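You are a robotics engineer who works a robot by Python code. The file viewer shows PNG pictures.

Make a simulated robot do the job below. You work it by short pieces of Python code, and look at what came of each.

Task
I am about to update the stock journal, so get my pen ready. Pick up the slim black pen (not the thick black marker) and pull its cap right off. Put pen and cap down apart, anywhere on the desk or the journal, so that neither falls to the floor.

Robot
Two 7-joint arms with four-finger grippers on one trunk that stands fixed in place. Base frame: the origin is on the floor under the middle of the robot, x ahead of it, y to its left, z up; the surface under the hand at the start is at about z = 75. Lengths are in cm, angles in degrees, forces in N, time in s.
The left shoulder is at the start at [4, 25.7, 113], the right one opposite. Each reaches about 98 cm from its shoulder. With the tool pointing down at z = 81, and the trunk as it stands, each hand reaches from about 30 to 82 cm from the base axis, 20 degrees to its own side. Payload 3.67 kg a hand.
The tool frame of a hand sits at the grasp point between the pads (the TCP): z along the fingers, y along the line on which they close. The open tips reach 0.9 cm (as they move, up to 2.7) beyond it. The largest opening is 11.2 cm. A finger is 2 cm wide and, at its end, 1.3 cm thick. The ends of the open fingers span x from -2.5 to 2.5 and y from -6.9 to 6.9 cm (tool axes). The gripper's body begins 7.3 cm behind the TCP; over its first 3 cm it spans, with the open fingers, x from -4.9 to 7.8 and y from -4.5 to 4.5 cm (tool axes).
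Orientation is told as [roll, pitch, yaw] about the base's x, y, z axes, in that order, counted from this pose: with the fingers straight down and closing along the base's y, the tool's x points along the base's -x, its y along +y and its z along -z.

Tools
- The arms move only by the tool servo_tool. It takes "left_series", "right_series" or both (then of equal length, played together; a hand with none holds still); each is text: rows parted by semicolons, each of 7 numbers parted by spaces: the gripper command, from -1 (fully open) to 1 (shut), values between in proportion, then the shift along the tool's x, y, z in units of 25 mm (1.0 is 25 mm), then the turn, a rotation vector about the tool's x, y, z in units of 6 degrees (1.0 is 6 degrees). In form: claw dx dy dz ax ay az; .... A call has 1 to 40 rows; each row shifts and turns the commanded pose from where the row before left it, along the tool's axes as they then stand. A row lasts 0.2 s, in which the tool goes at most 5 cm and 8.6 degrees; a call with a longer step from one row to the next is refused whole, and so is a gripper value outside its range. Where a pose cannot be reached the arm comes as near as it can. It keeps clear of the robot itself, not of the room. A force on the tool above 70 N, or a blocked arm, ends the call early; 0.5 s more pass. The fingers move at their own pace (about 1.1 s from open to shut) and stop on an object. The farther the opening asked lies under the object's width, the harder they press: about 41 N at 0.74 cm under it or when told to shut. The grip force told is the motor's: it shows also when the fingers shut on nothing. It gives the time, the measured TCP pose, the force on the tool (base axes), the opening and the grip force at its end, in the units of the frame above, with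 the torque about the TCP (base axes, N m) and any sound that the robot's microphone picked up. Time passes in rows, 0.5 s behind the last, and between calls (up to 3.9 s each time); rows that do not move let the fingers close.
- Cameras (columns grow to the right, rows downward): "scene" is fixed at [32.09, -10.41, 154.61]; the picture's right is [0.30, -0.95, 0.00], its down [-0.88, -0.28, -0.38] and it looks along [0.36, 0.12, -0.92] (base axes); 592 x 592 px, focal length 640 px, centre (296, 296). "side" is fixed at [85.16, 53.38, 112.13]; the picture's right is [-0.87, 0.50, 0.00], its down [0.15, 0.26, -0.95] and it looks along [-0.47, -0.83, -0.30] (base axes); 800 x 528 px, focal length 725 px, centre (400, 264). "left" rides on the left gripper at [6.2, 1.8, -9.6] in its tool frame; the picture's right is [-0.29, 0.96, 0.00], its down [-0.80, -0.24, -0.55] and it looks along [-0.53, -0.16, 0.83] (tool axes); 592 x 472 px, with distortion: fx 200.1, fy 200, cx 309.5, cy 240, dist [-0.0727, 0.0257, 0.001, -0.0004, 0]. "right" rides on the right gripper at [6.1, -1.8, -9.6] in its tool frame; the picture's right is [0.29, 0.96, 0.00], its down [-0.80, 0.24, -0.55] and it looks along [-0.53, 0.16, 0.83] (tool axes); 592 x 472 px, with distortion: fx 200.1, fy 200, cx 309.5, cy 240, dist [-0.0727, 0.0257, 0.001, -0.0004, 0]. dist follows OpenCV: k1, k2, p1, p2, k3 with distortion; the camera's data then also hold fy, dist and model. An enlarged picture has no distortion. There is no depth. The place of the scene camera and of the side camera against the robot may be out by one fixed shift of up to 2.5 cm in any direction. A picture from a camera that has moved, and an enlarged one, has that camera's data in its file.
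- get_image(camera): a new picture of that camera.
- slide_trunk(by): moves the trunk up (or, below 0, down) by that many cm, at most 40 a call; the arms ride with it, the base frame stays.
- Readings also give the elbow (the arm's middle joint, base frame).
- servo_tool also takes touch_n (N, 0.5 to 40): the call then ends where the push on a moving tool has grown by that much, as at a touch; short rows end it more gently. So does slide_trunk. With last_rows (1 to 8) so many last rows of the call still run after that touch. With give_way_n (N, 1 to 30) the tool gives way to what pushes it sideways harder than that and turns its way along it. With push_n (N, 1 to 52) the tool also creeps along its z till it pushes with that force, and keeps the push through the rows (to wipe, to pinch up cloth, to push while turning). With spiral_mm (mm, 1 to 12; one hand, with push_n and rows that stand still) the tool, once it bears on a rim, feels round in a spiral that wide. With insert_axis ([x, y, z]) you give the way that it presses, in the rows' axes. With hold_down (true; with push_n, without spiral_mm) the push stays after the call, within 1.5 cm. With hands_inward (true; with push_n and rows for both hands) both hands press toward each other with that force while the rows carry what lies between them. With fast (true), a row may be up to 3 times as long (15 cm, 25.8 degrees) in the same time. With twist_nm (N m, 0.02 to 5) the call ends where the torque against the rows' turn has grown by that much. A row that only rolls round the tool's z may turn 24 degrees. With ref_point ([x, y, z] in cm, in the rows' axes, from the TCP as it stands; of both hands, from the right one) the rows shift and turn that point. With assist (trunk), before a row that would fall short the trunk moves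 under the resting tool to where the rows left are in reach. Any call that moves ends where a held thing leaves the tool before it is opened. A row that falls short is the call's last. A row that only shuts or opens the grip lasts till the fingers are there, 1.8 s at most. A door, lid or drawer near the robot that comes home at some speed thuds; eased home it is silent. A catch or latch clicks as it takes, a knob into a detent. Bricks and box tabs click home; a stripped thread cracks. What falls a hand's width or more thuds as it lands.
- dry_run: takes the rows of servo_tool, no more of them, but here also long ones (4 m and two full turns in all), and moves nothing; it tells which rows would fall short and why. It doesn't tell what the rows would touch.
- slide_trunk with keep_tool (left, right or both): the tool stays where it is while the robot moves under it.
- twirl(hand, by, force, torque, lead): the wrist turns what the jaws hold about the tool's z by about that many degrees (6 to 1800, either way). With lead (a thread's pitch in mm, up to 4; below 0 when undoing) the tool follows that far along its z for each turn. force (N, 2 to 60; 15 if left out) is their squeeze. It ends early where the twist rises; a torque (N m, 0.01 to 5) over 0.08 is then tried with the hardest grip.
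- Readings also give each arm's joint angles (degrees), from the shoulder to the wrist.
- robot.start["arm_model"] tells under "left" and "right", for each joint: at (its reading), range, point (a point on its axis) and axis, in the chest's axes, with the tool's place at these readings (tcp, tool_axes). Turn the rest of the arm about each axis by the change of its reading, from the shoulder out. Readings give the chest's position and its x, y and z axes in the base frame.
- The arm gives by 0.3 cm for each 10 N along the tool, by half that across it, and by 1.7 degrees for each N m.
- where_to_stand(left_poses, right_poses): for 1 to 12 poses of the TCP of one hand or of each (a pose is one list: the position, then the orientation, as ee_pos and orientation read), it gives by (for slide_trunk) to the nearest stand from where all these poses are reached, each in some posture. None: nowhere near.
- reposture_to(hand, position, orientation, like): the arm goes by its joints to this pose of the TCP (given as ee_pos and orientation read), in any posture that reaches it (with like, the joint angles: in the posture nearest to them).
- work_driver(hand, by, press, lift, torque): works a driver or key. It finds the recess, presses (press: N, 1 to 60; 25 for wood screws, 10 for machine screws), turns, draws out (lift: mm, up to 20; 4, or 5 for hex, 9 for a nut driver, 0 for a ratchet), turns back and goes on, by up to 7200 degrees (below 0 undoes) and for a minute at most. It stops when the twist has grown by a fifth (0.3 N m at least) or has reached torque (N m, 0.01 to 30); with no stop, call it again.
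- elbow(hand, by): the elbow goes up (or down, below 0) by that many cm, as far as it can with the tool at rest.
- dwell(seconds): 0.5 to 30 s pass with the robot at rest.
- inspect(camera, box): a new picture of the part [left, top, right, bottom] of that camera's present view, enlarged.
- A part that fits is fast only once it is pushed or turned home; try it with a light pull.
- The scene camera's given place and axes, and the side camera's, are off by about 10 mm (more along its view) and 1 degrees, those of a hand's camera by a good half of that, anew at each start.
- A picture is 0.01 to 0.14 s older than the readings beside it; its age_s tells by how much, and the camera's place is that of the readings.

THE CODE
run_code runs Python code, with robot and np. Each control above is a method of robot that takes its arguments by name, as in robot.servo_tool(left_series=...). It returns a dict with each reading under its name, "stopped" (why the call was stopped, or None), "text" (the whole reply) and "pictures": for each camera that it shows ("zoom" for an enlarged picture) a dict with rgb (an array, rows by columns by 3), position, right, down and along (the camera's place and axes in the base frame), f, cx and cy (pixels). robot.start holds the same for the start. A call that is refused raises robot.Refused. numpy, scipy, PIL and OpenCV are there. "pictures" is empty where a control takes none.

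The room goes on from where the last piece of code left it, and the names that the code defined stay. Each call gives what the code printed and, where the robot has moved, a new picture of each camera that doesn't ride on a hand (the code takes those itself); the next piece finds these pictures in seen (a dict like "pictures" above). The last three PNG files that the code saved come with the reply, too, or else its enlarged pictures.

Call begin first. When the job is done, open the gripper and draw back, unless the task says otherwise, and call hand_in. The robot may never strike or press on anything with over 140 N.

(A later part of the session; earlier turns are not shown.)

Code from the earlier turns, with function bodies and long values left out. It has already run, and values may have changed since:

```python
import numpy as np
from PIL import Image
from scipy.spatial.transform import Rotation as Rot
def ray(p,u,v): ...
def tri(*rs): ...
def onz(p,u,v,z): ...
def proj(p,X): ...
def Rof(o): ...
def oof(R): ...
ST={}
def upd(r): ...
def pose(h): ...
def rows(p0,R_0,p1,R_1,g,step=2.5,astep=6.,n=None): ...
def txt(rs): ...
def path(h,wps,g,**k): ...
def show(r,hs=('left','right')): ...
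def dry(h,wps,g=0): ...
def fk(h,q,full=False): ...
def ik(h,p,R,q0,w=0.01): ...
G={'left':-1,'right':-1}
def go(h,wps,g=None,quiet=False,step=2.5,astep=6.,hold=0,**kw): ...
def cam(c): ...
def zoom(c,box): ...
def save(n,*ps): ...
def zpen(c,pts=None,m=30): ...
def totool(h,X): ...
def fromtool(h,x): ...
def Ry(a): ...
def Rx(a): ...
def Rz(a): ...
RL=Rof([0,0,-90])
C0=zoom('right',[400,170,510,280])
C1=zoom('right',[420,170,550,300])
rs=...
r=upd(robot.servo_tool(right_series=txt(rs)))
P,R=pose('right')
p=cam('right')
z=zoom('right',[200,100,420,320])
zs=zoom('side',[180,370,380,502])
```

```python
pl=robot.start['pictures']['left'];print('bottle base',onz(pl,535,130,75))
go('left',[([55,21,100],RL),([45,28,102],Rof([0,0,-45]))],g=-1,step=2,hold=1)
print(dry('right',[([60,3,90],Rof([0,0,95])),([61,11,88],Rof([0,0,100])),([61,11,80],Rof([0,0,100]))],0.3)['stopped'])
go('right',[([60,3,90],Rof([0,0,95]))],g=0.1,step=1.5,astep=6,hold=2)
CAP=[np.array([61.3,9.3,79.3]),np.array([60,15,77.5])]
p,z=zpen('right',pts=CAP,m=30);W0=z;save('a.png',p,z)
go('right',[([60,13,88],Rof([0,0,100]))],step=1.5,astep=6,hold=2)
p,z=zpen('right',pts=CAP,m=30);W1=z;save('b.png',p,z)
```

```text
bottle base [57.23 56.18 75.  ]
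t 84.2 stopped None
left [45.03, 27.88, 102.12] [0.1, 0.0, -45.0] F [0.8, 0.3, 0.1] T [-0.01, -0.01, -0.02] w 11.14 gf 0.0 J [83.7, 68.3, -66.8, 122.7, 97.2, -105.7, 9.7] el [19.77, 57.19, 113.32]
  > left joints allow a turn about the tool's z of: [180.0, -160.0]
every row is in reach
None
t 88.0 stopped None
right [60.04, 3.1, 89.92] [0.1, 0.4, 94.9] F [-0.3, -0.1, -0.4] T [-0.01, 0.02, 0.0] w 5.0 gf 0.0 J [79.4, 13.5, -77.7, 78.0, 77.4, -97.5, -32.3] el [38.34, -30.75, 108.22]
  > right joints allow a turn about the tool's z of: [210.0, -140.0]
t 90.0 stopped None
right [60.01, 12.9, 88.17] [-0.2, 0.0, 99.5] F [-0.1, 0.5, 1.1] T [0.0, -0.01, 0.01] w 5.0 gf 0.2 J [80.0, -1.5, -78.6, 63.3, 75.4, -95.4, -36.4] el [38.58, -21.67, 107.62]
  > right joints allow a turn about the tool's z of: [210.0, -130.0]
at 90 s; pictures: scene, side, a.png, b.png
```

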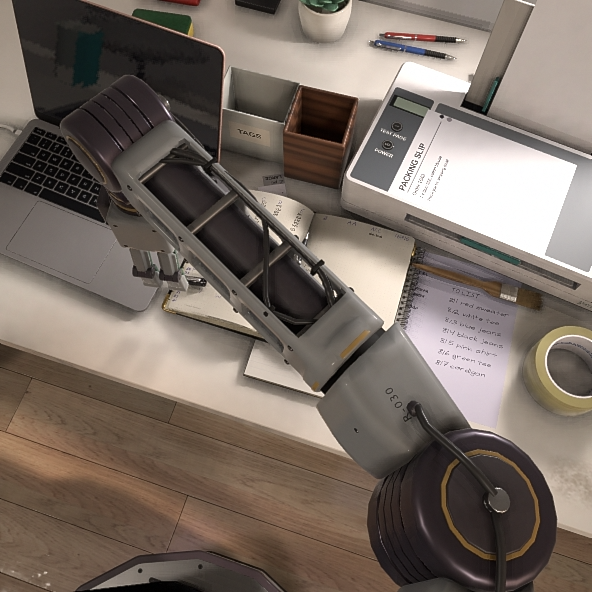

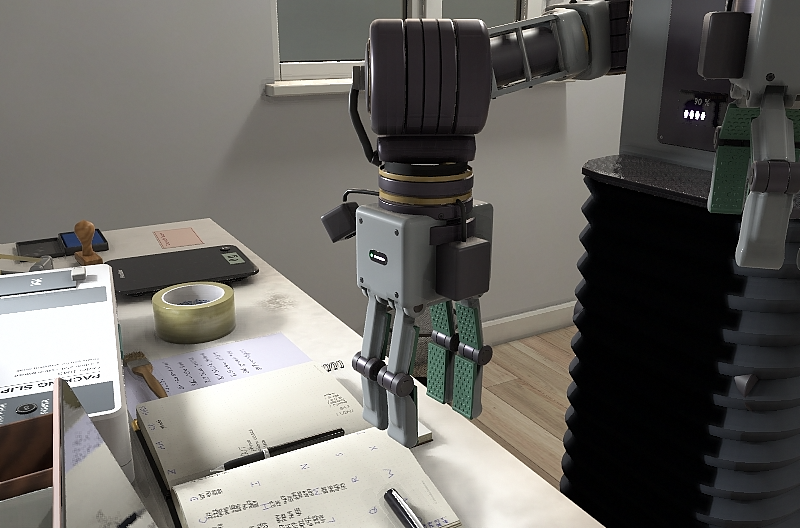

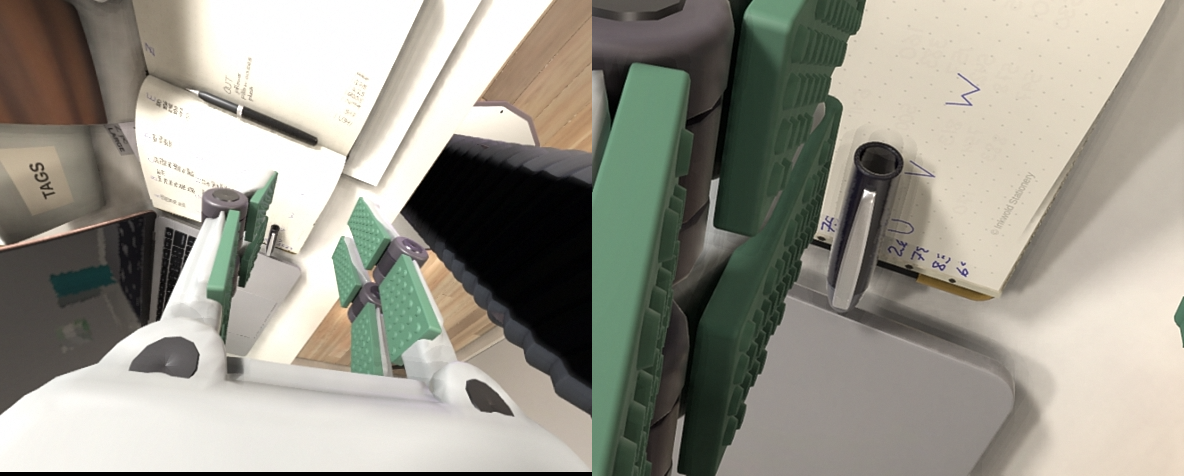

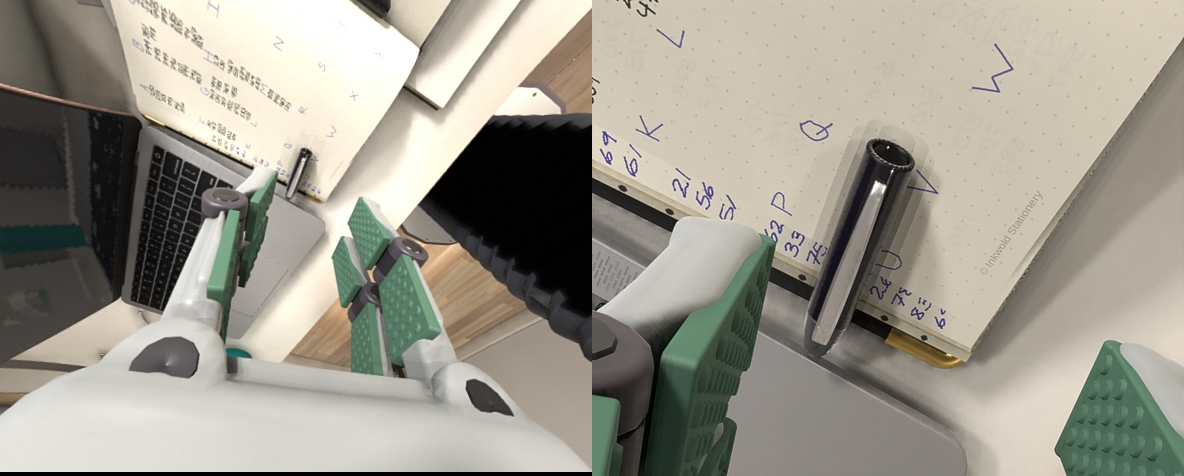

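```python
VW=[C0,C1,W0,W1]
F={'mouth':[(211,224),(240,273),(287,159),(299,153)],'clipfree':[(247,245),(281,296),(276,192),(287,184)],'cliproot':[(377,258),(400,303),(248,310),(230,343)],
'W':[(156,144),(190,197),(371,91),(402,71)],'V':[(235,172),(263,219),(330,171),(334,184)],'U':[(301,184),(324,225),(308,226),(297,261)],'Q':[(158,279),(174,322),None,(224,131)],'P':[(208,289),(218,326),None,(189,203)],'corner':[(458,63),(492,105),(406,292),(373,361)]}
TR={}
for k,uv in F.items():
    t=tri(*[ray(VW[i],*u_) for i,u_ in enumerate(uv) if u_]);TR[k]=t[0];print(k,t)
d=TR['cliproot']-TR['clipfree'];d/=np.linalg.norm(d);print(d,np.degrees(np.arctan2(d[1],d[0])),np.degrees(np.arcsin(d[2])))
tipc=TR['mouth']+d*5.9;print(tipc,[proj(v,tipc) for v in VW])
```

```text
mouth (array([61.43, 10.09, 78.36]), [0.22, 0.17, 0.25, 0.12])
clipfree (array([61.45, 10.69, 78.88]), [0.2, 0.15, 0.24, 0.09])
cliproot (array([61.16, 15.12, 77.61]), [0.14, 0.08, 0.13, 0.06])
W (array([60.21,  7.66, 78.59]), [0.24, 0.16, 0.27, 0.11])
V (array([60.39, 10.42, 77.65]), [0.19, 0.12, 0.2, 0.07])
U (array([60.33, 12.62, 76.94]), [0.19, 0.13, 0.23, 0.06])
Q (array([63.11, 10.5 , 77.76]), [0.12, 0.06, 0.12])
P (array([63.28, 12.51, 76.97]), [0.12, 0.05, 0.11])
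corner (array([57.11, 14.28, 76.35]), [0.23, 0.14, 0.31, 0.05])
[-0.06  0.96 -0.27] 93.72665201955466 -15.960957917790044
[61.06 15.75 76.74] [array([373.42, 248.85]), array([390.75, 280.37]), array([255.75, 308.69]), array([224.78, 351.72])]
at 90 s; pictures: none, as the robot has not moved
```

```python
d=(tipc-TR['mouth']);d/=np.linalg.norm(d)
d=Rot.from_rotvec(np.cross([0,0,1],d)/np.linalg.norm(np.cross([0,0,1],d))*np.radians(1)).apply(d)
tx=-d;tz=np.array([0,0,-1.])-d*(-d[2]);tz/=np.linalg.norm(tz);ty=np.cross(tz,tx);RC=np.c_[tx,ty,tz]
print(RC,oof(RC))
cc=TR['mouth']+d*2.3-[0,0,0.15]
PG=cc-tz*2.05;print(cc,PG)
r=dry('right',[(PG-tz*4,RC),(PG,RC)],0.4)
if 'every row is in reach' in r['text']:
    go('right',[(PG-tz*3.5,RC)],g=0.42,step=0.8,astep=3,hold=3)
    CAP=[TR['mouth'],tipc]
    p,z=zpen('right',pts=CAP,m=45);W2=z;save('a.png',p,z)
    zs=zoom('side',[320,400,500,528]);save('b.png',zs)
```

```text
[[ 0.06 -1.    0.02]
 [-0.95 -0.06 -0.29]
 [ 0.29  0.   -0.96]] [ 0.   16.96 93.73]
[61.29 12.28 77.54] [61.25 12.88 79.5 ]
every row is in reach
t 92.7 stopped None
right [61.29, 13.91, 82.73] [0.0, 17.0, 93.8] F [0.5, 0.3, -0.3] T [0.0, 0.0, 0.0] w 3.18 gf 0.1 J [80.1, -18.2, -87.1, 38.6, 69.1, -99.6, -37.5] el [35.78, -11.75, 107.58]
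  > right joints allow a turn about the tool's z of: [210.0, -130.0]
at 93 s; pictures: scene, side, a.png, b.png
```

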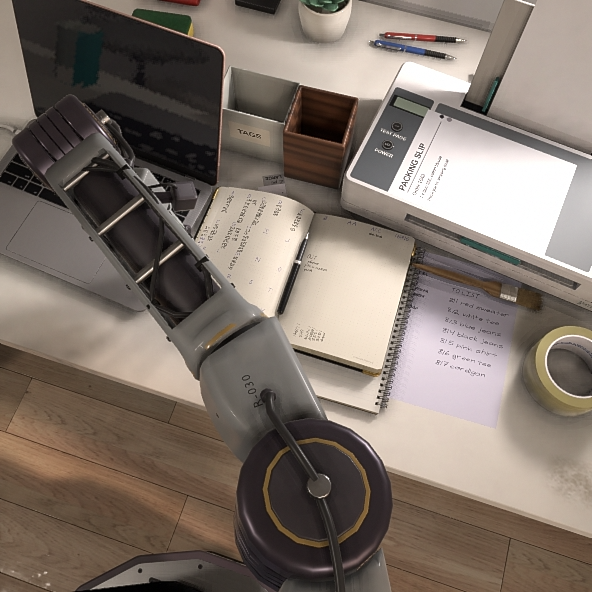

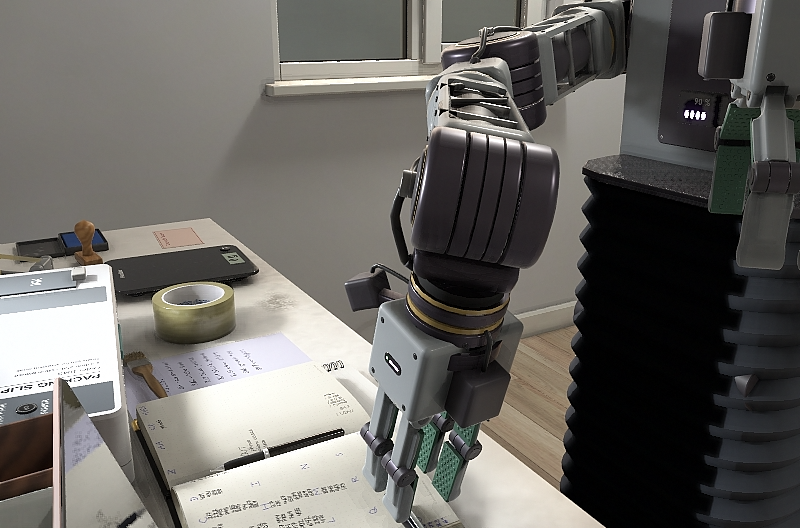

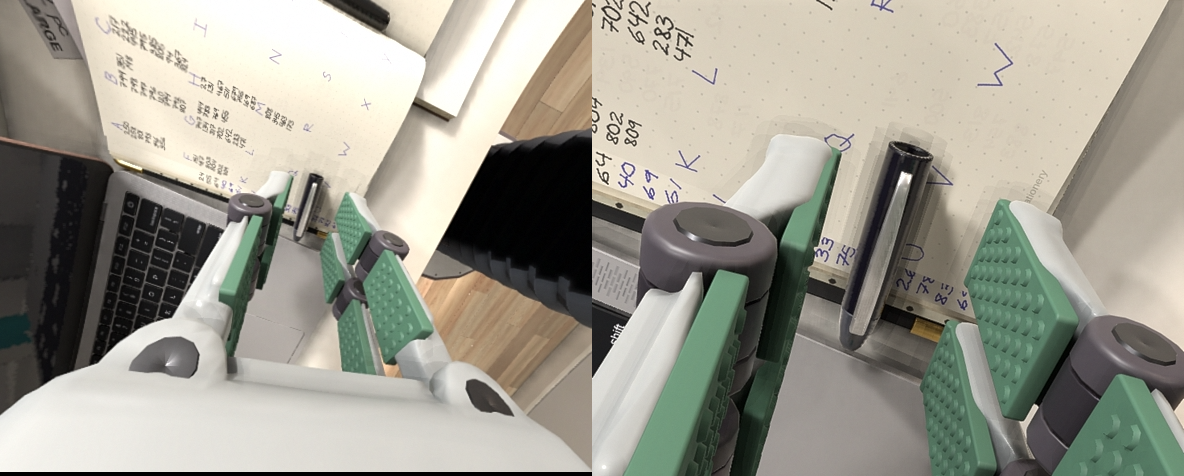

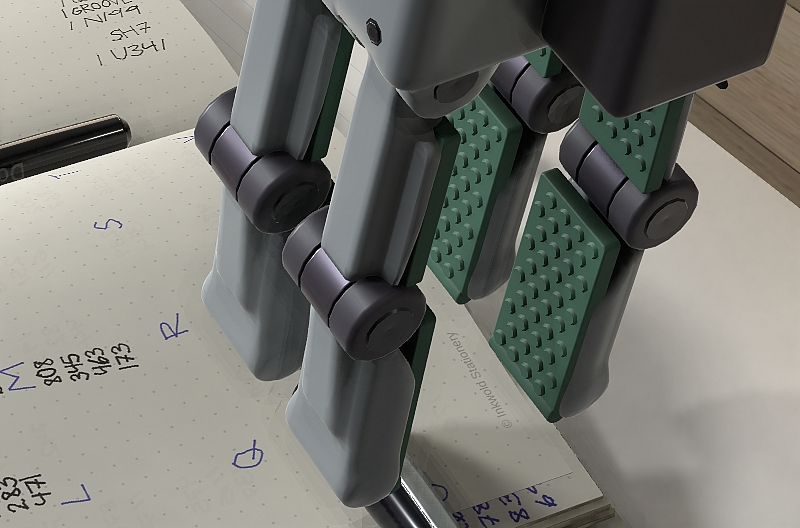

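```python
def onplane(p,u_,v_,X0,n):
    o,dd=ray(p,u_,v_);return o+dd*((X0-o)@n)/(dd@n)
for k,obs in [('mouth',(319,150)),('tip',(258,346))]:
    print(k,totool('right',onplane(W2,*obs,cc,tz)))
P,R=pose('right')
go('right',[(PG-tz*1.0,RC)],step=0.5,hold=2,touch_n=3)
if not ST['stopped']:
    go('right',[(PG+tz*0.7,RC)],step=0.08,touch_n=2)
p,z=zpen('right',pts=CAP,m=45);save('a.png',p,z)
zs=zoom('side',[320,400,500,528]);save('b.png',zs)
print(totool('right',cc))
```

```text
mouth [ 2.19 -0.06  5.44]
tip [-3.89 -0.02  5.43]
t 94.3 stopped None
right [61.21, 13.25, 80.58] [0.0, 17.0, 93.9] F [0.3, 0.5, -0.5] T [0.0, -0.03, -0.01] w 3.18 gf 0.0 J [78.8, -17.2, -89.6, 39.3, 70.1, -97.4, -37.0] el [35.94, -12.26, 106.65]
  > right joints allow a turn about the tool's z of: [210.0, -130.0]
t 98.1 stopped stopped in row 16 (right hand): the force on the tool changed by as much as was asked; the commanded pose now lies on the row's line, as far along as the tool got
right [61.09, 12.97, 79.36] [0.1, 17.0, 93.8] F [0.4, -0.6, 0.3] T [0.03, -0.03, -0.04] w 3.18 gf 0.0 J [77.9, -16.8, -89.8, 39.7, 69.5, -96.8, -36.8] el [35.98, -12.56, 106.33]
  > right joints allow a turn about the tool's z of: [210.0, -130.0]
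  > stopped in row 16 (right hand): the force on the tool changed by as much as was asked; the commanded pose now lies on the row's line, as far along as the tool got
[ 0.14 -0.16  1.94]
at 98 s; pictures: scene, side, a.png, b.png
```

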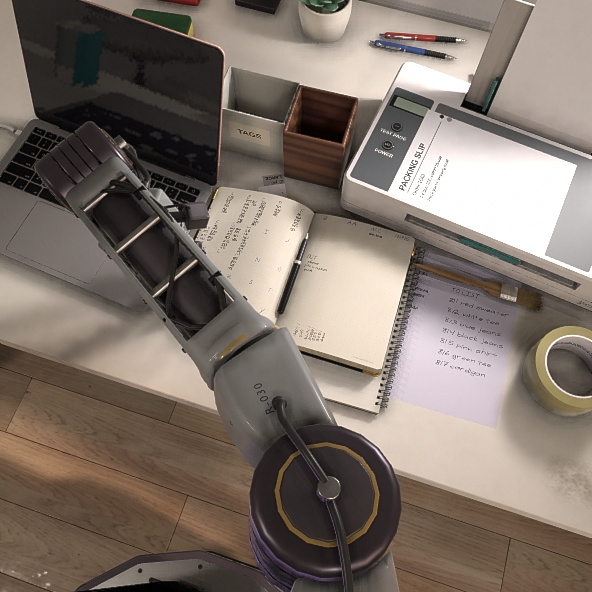

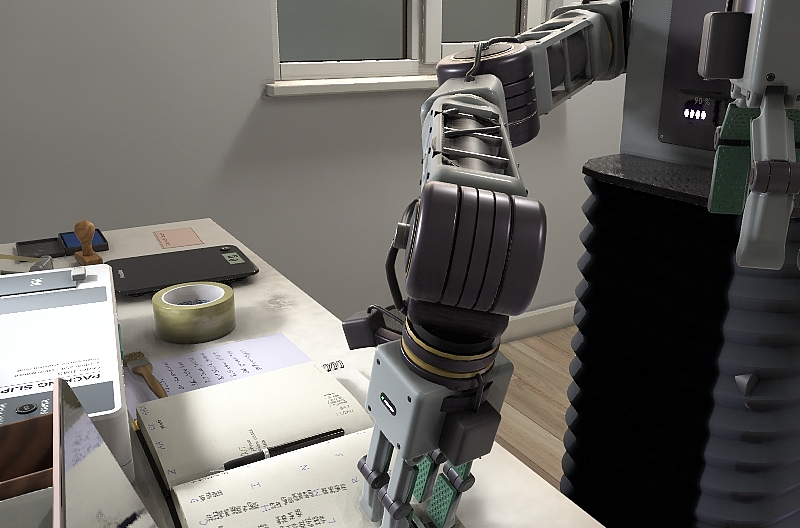

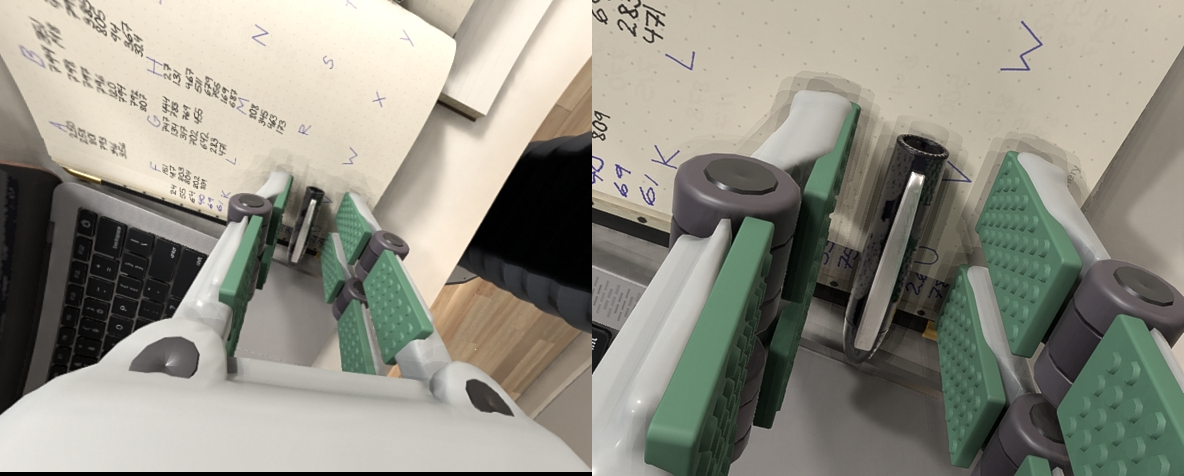

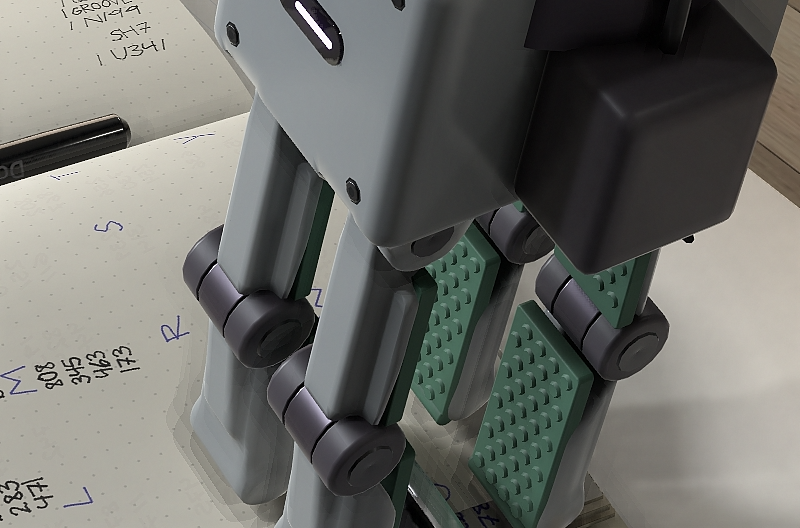

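```python
rs=[[0.42,0,-0.06,-0.03,0,0,0]]+[[g,0,0,0,0,0,0] for g in (0.5,0.58,0.65,0.72,0.78,0.85,0.85,0.85,0.85)]
G['right']=0.85
r=upd(robot.servo_tool(right_series=txt(rs)));show(r,('right',))
za=zoom('right',[250,155,370,275])
P,R=pose('right')
go('right',[(P+[0,-0.3,2.2],R)],step=0.3,hold=3)
zb=zoom('right',[250,155,370,275]);save('a.png',za,zb)
zs=zoom('side',[340,430,490,528]);save('b.png',zs)
```

```text
t 101.0 stopped None
right [61.24, 12.82, 79.5] [0.1, 17.1, 93.9] F [-0.8, -0.2, 0.5] T [0.04, -0.01, -0.02] w 1.24 gf 21.1 J [77.9, -17.4, -89.8, 38.5, 69.4, -96.8, -37.4] el [35.77, -12.17, 106.16]
  > right joints allow a turn about the tool's z of: [210.0, -130.0]
t 103.3 stopped None
right [61.41, 12.74, 81.78] [0.1, 17.1, 94.0] F [0.1, -0.6, 0.2] T [0.01, -0.02, -0.02] w 1.24 gf 20.4 J [79.5, -16.0, -88.4, 41.1, 69.7, -98.9, -36.9] el [36.43, -12.53, 106.74]
  > right joints allow a turn about the tool's z of: [210.0, -130.0]
at 104 s; pictures: scene, side, a.png, b.png
```

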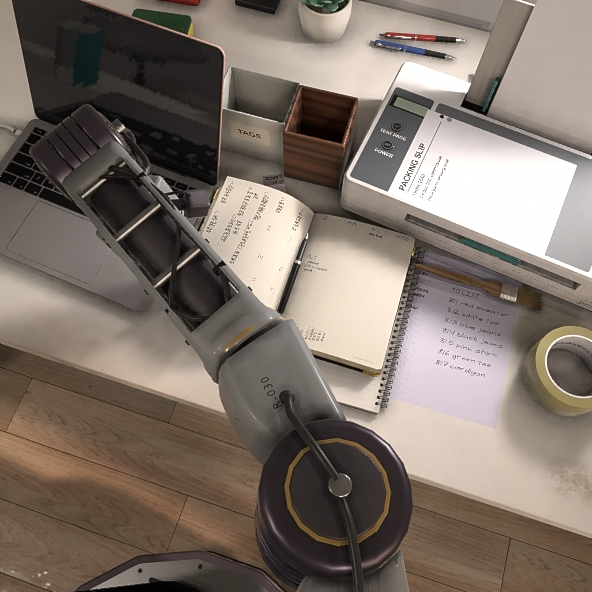

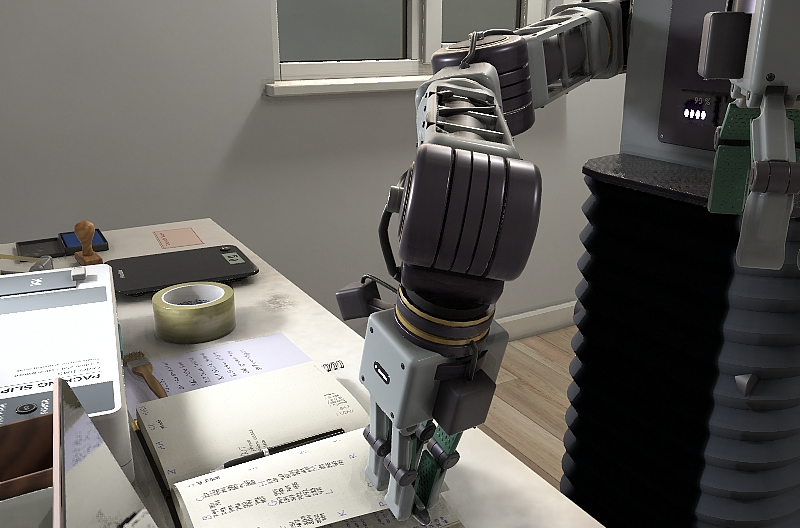

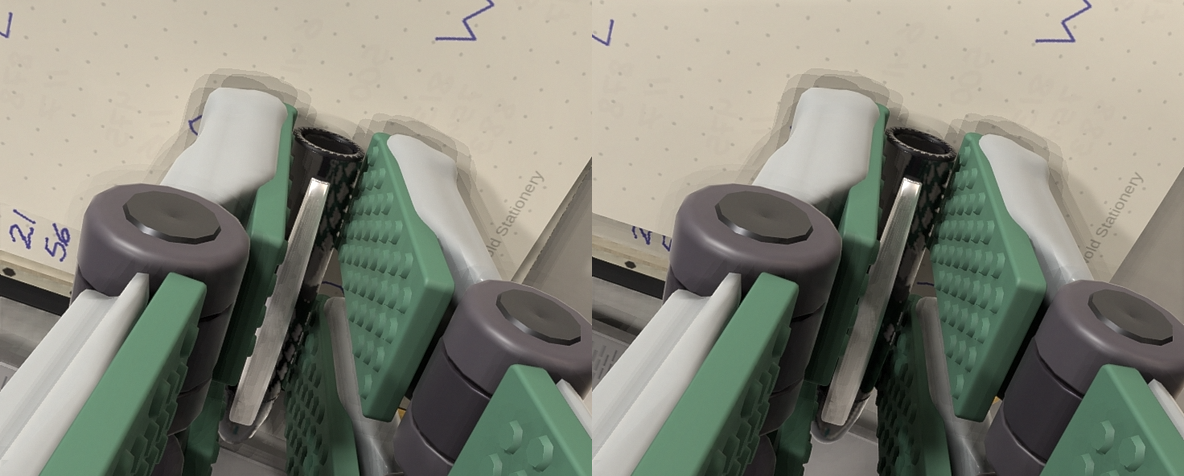

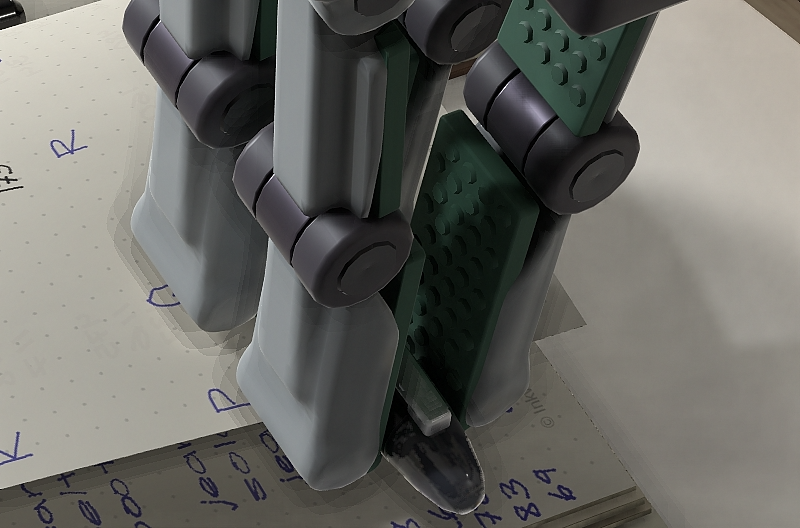

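```python
go('right',[(P+[0,0,0.1],R)],step=0.2,hold=2,touch_n=3)
rs=[[g,0,0,0,0,0,0] for g in (0.8,0.76,0.72,0.68,0.62,0.56,0.56,0.56,0.56)]
G['right']=0.56
r=upd(robot.servo_tool(right_series=txt(rs)));show(r,('right',))
za=zoom('right',[250,155,370,275])
P1,R1=pose('right')
go('right',[(P1-tz*1.5,R1)],step=0.2,hold=3)
zb=zoom('right',[250,155,370,275]);save('a.png',za,zb)
zs=zoom('side',[340,430,490,528]);save('b.png',zs)
```

```text
t 106.5 stopped stopped in row 12 (right hand): the force on the tool changed by as much as was asked; the commanded pose now lies on the row's line, as far along as the tool got
right [61.15, 12.64, 79.65] [0.1, 17.1, 93.9] F [0.1, -1.4, -0.2] T [-0.02, 0.01, 0.0] w 1.24 gf 20.7 J [77.7, -16.5, -89.0, 39.9, 68.6, -97.4, -37.1] el [35.87, -12.54, 106.01]
  > right joints allow a turn about the tool's z of: [210.0, -130.0]
  > stopped in row 12 (right hand): the force on the tool changed by as much as was asked; the commanded pose now lies on the row's line, as far along as the tool got
t 109.0 stopped None
right [61.11, 12.63, 79.63] [0.0, 17.3, 93.9] F [-1.2, 0.8, 0.3] T [0.01, -0.03, 0.03] w 2.5 gf 0.0 J [77.7, -16.4, -89.1, 40.2, 68.4, -97.4, -36.9] el [36.1, -12.65, 105.82]
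  > right joints allow a turn about the tool's z of: [210.0, -130.0]
t 111.3 stopped None
right [61.14, 13.0, 81.06] [0.0, 17.3, 93.9] F [0.2, 0.1, -0.8] T [0.02, 0.01, -0.01] w 2.5 gf 0.1 J [78.7, -16.9, -88.2, 40.1, 68.6, -98.6, -36.9] el [36.18, -12.35, 106.85]
  > right joints allow a turn about the tool's z of: [210.0, -130.0]
at 111 s; pictures: scene, side, a.png, b.png
```

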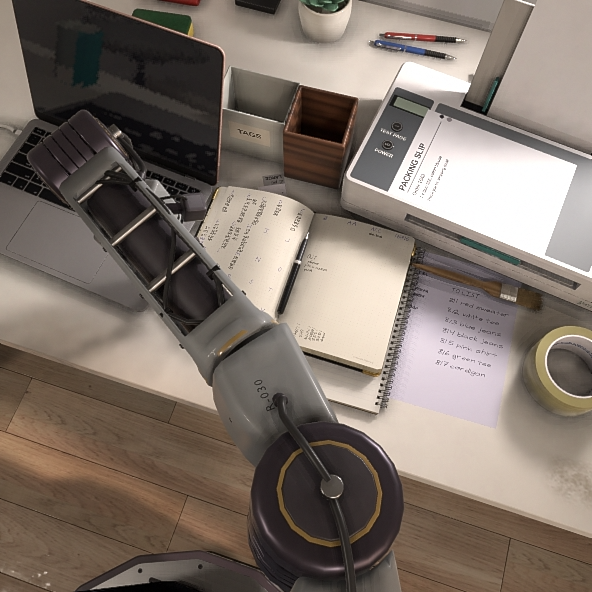

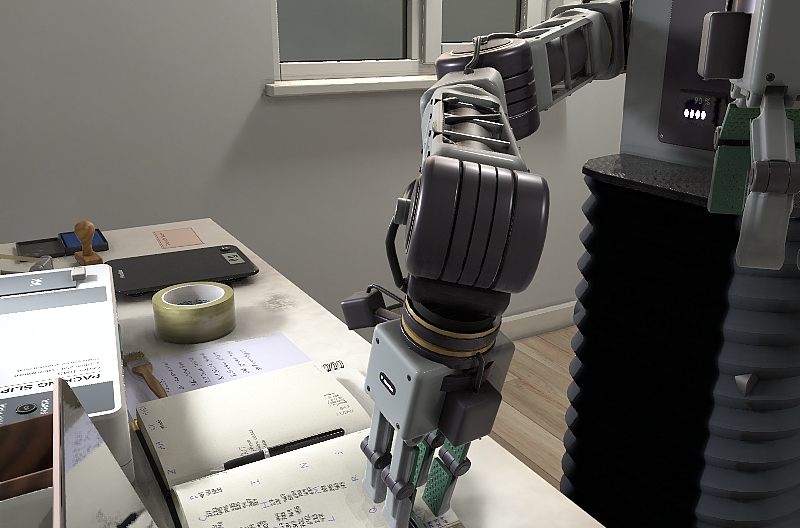

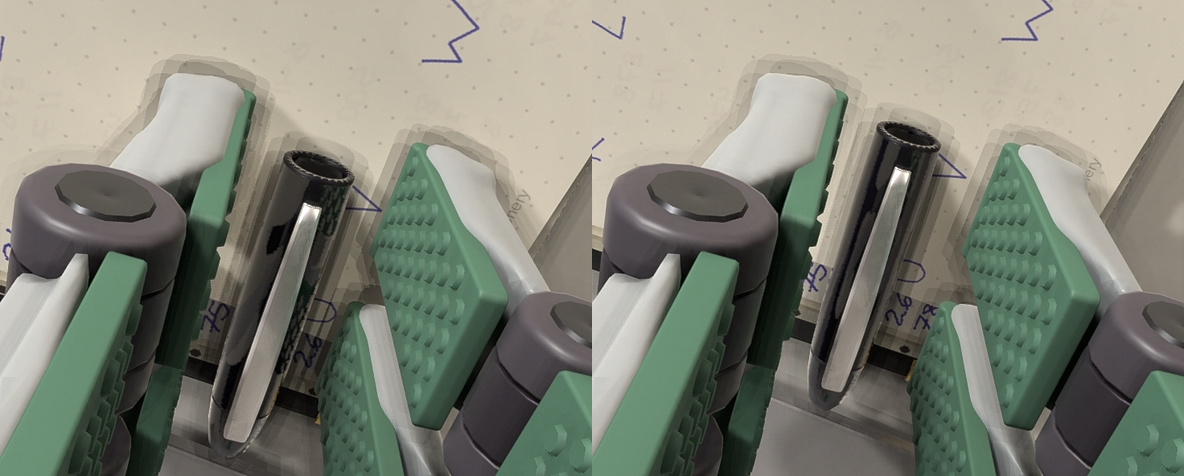

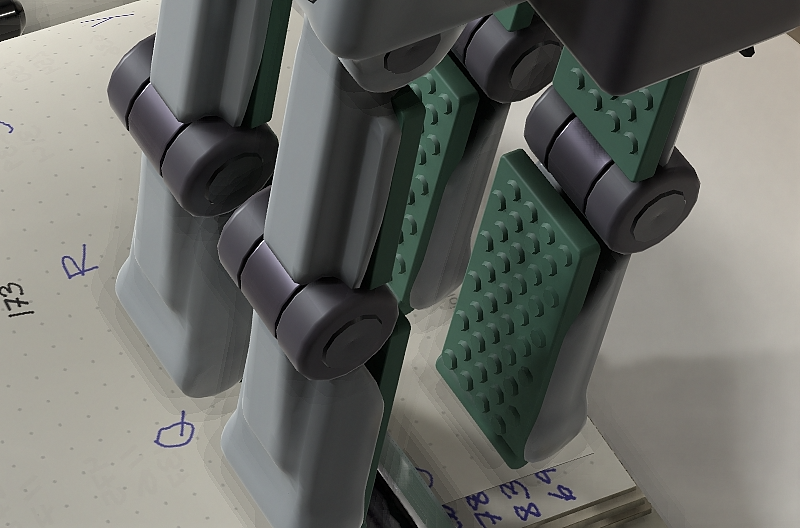

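```python
T2=P-tz*0.22+d*0.1
go('right',[(T2,RC)],step=0.15,hold=3,touch_n=2)
print('clearance rel. to last grasp',(pose('right')[0]-P)@(-tz))
rs=[[g,0,0,0,0,0,0] for g in (0.64,0.72,0.78,0.85,0.85,0.85,0.85)]
G['right']=0.85
r=upd(robot.servo_tool(right_series=txt(rs)));show(r,('right',))
za=zoom('right',[250,155,370,275])
P2,R2=pose('right');print('clearance rel. to last grasp',(P2-P)@(-tz))
go('right',[(P2+[0,0,1.3],R2)],step=0.2,hold=3)
zb=zoom('right',[250,155,370,275]);save('a.png',za,zb)
zs=zoom('side',[340,430,490,528]);save('b.png',zs)
```

```text
t 114.1 stopped None
right [61.29, 13.26, 79.56] [0.2, 16.8, 93.9] F [0.3, -0.7, 0.1] T [-0.03, 0.01, 0.01] w 2.5 gf 0.0 J [77.5, -17.9, -88.4, 37.8, 68.0, -97.2, -37.9] el [35.64, -11.77, 105.85]
  > right joints allow a turn about the tool's z of: [210.0, -130.0]
clearance rel. to last grasp 0.1845275745655034
t 116.1 stopped None
right [61.3, 13.22, 79.61] [-0.1, 17.0, 93.5] F [0.0, -0.6, -0.2] T [0.03, -0.03, 0.02] w 1.24 gf 17.0 J [77.5, -17.8, -88.3, 38.0, 67.9, -97.3, -37.3] el [35.64, -11.77, 105.85]
  > right joints allow a turn about the tool's z of: [210.0, -130.0]
clearance rel. to last grasp 0.2205190286026625
t 118.3 stopped None
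right [61.32, 13.37, 80.93] [-0.1, 17.0, 93.5] F [-0.7, -0.1, 0.1] T [-0.03, 0.03, 0.01] w 1.17 gf 16.1 J [78.4, -17.6, -87.6, 38.7, 68.1, -98.3, -37.1] el [35.93, -12.1, 106.49]
  > right joints allow a turn about the tool's z of: [210.0, -130.0]
at 118 s; pictures: scene, side, a.png, b.png
```

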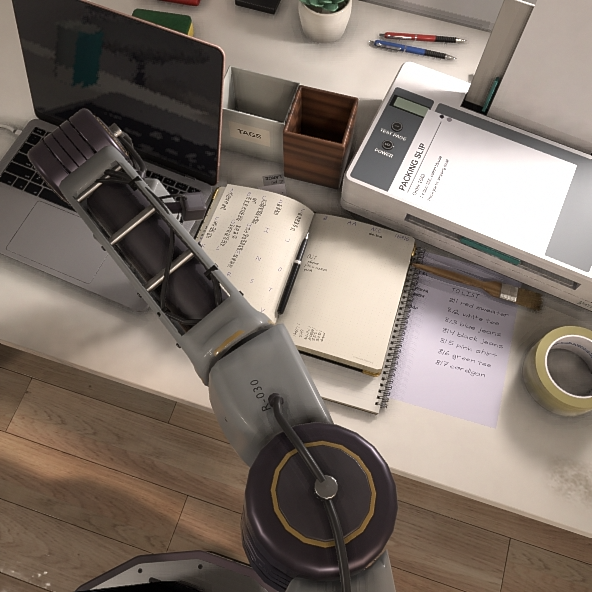

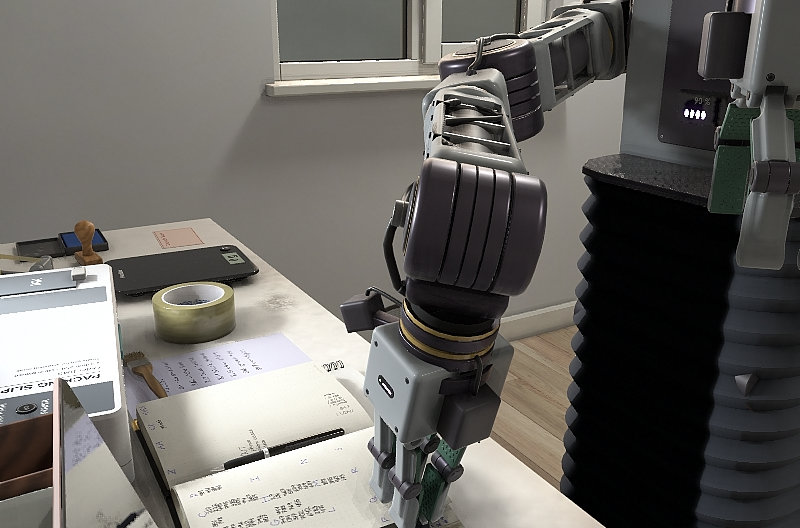

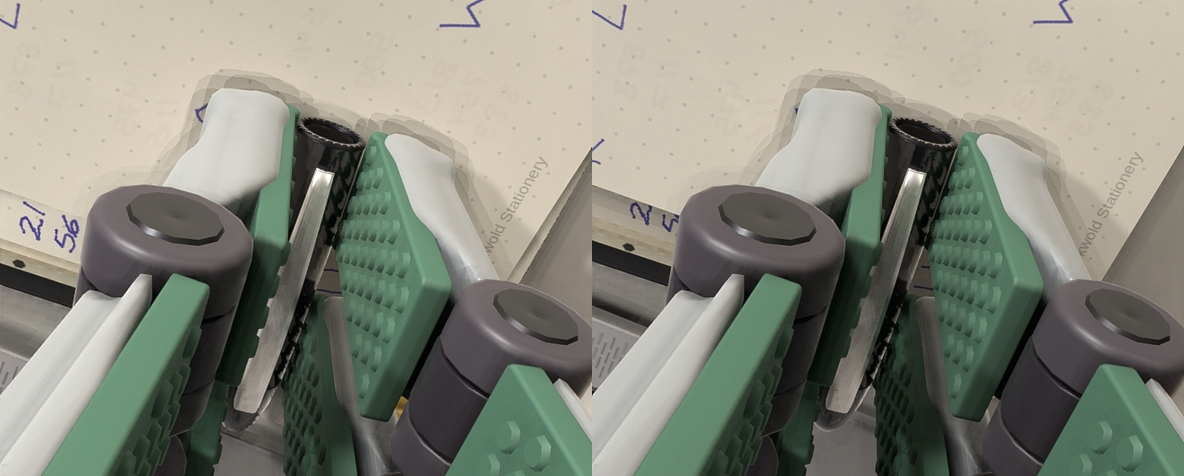

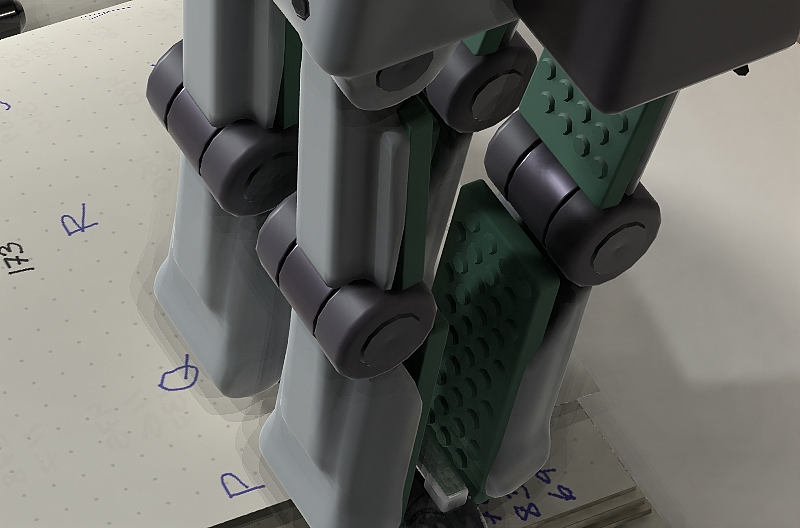

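```python
sa=cam('side');ca=cam('scene')
go('right',[(P2+[0,0,2.6],R2)],step=0.2,hold=3)
zb=zoom('right',[250,155,370,275]);save('a.png',za,zb)
sb=cam('side');cb=cam('scene')
def crop(p,b,s): return {'rgb':np.array(Image.fromarray(p['rgb']).crop(b).resize(((b[2]-b[0])*s,(b[3]-b[1])*s),Image.LANCZOS))}
s0=robot.start['pictures']
save('c.png',*[crop(p,(190,165,320,265),3) for p in (s0['scene'],ca,cb)])
Image.fromarray(np.vstack([crop(p,(160,410,490,528),3)['rgb'] for p in (s0['side'],sa,sb)])).save('b.png')
```

```text
t 120.4 stopped None
right [61.39, 13.15, 82.12] [-0.1, 17.0, 93.5] F [0.1, 0.3, 0.7] T [-0.02, 0.0, -0.05] w 1.17 gf 16.5 J [79.2, -16.6, -86.9, 40.5, 68.3, -99.5, -36.7] el [36.26, -12.56, 107.1]
  > right joints allow a turn about the tool's z of: [210.0, -130.0]
at 120 s; pictures: scene, side, a.png, c.png, b.png
```

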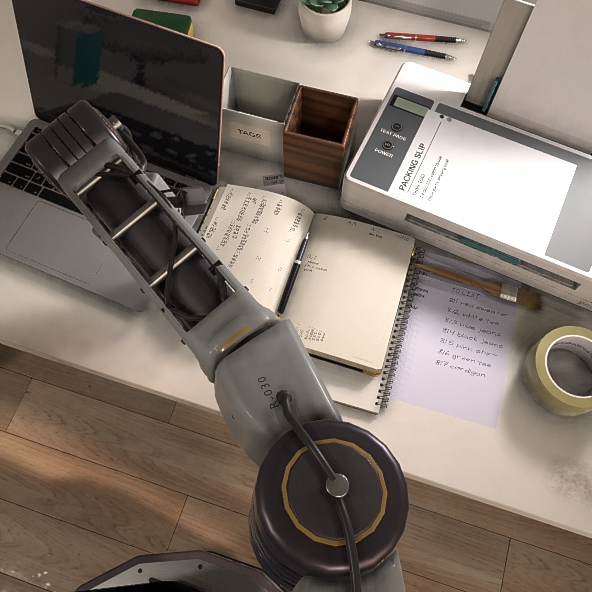

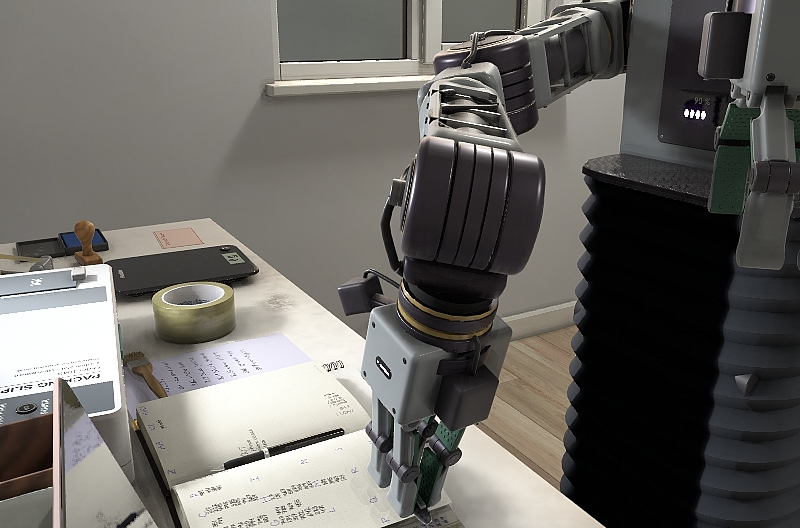

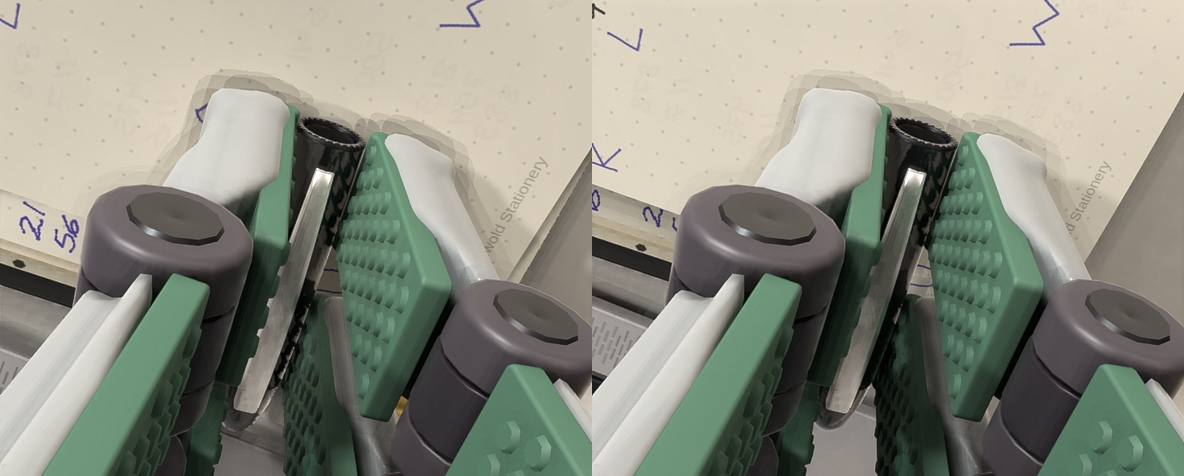

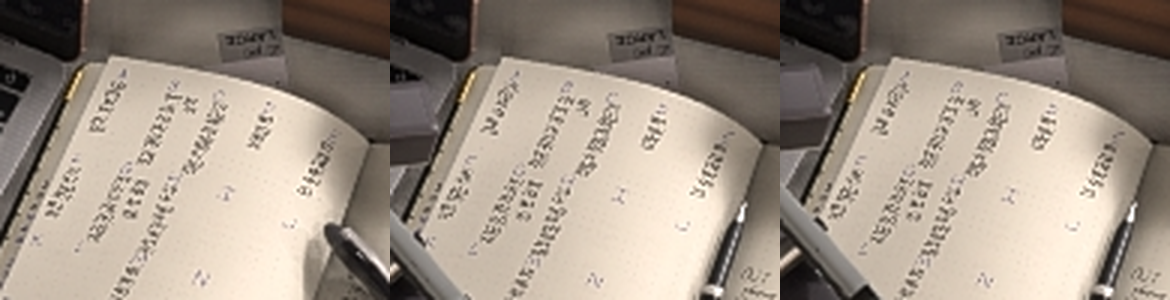

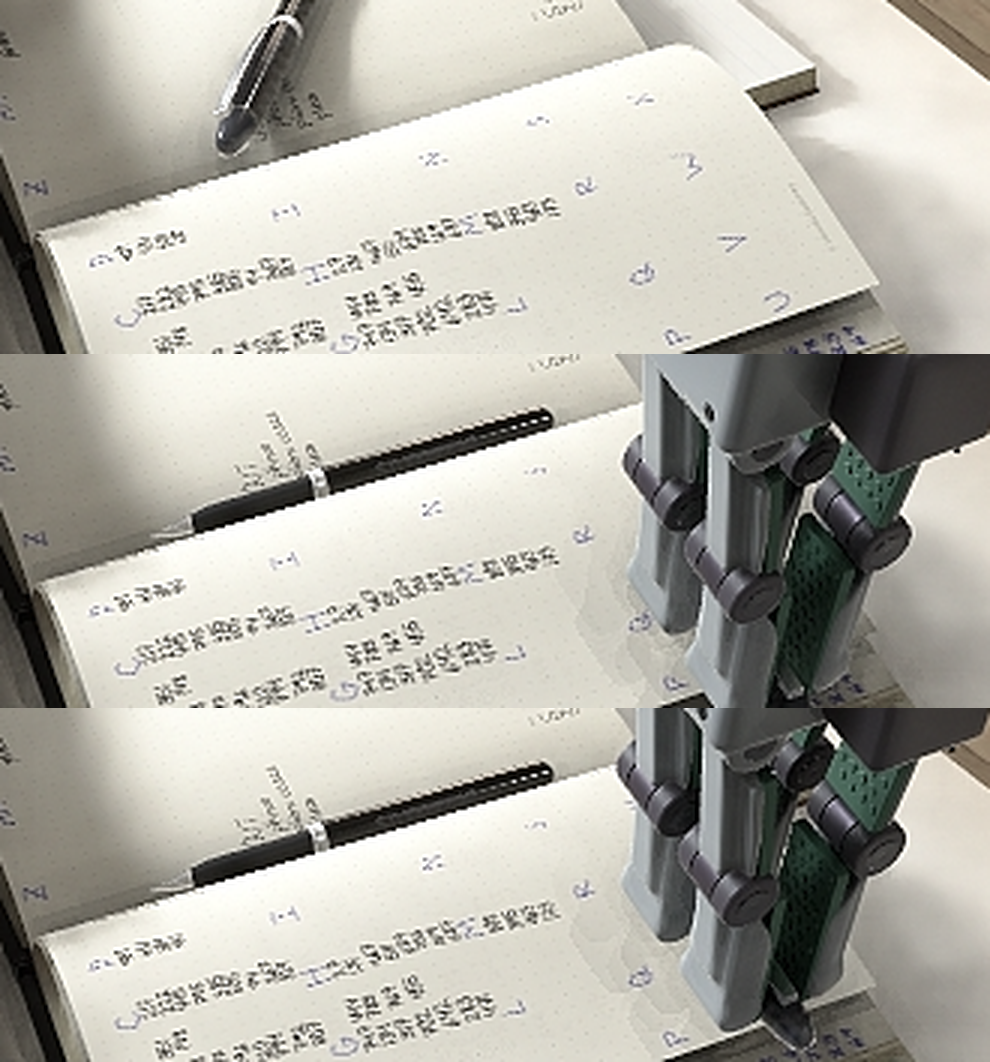

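```python
r=go('right',[([62,11,84.3],Rof([0,12,93]))],step=0.5,astep=2,quiet=True)
if not r['stopped']: r=go('right',[([65,-9.5,83.5],Rof([0,0,60]))],step=0.8,astep=2,hold=1)
if not r['stopped']: r=go('right',[([65,-9.5,82.5],Rof([0,0,15]))],step=0.8,astep=3,hold=2)
p=cam('right');zb=zoom('right',[250,155,370,275]);save('a.png',p,zb)
zs=zoom('side',[170,340,370,472]);save('b.png',zs)
```

```text
t 128.5 stopped None
right [65.0, -9.16, 83.49] [0.1, -0.1, 59.9] F [0.4, 0.1, -0.2] T [0.04, 0.0, -0.01] w 1.17 gf 16.4 J [74.1, 25.0, -76.1, 76.5, 74.3, -93.0, -10.6] el [36.04, -37.49, 104.54]
  > right joints allow a turn about the tool's z of: [190.0, -160.0]
t 132.1 stopped None
right [65.25, -9.76, 82.39] [0.0, -0.2, 15.1] F [-0.4, 0.5, 0.4] T [-0.05, 0.03, 0.0] w 1.17 gf 16.6 J [71.0, 24.8, -73.1, 76.3, 70.9, -93.6, 33.1] el [35.73, -37.37, 103.42]
  > right joints allow a turn about the tool's z of: [160.0, -200.0]
at 132 s; pictures: scene, side, a.png, b.png
```

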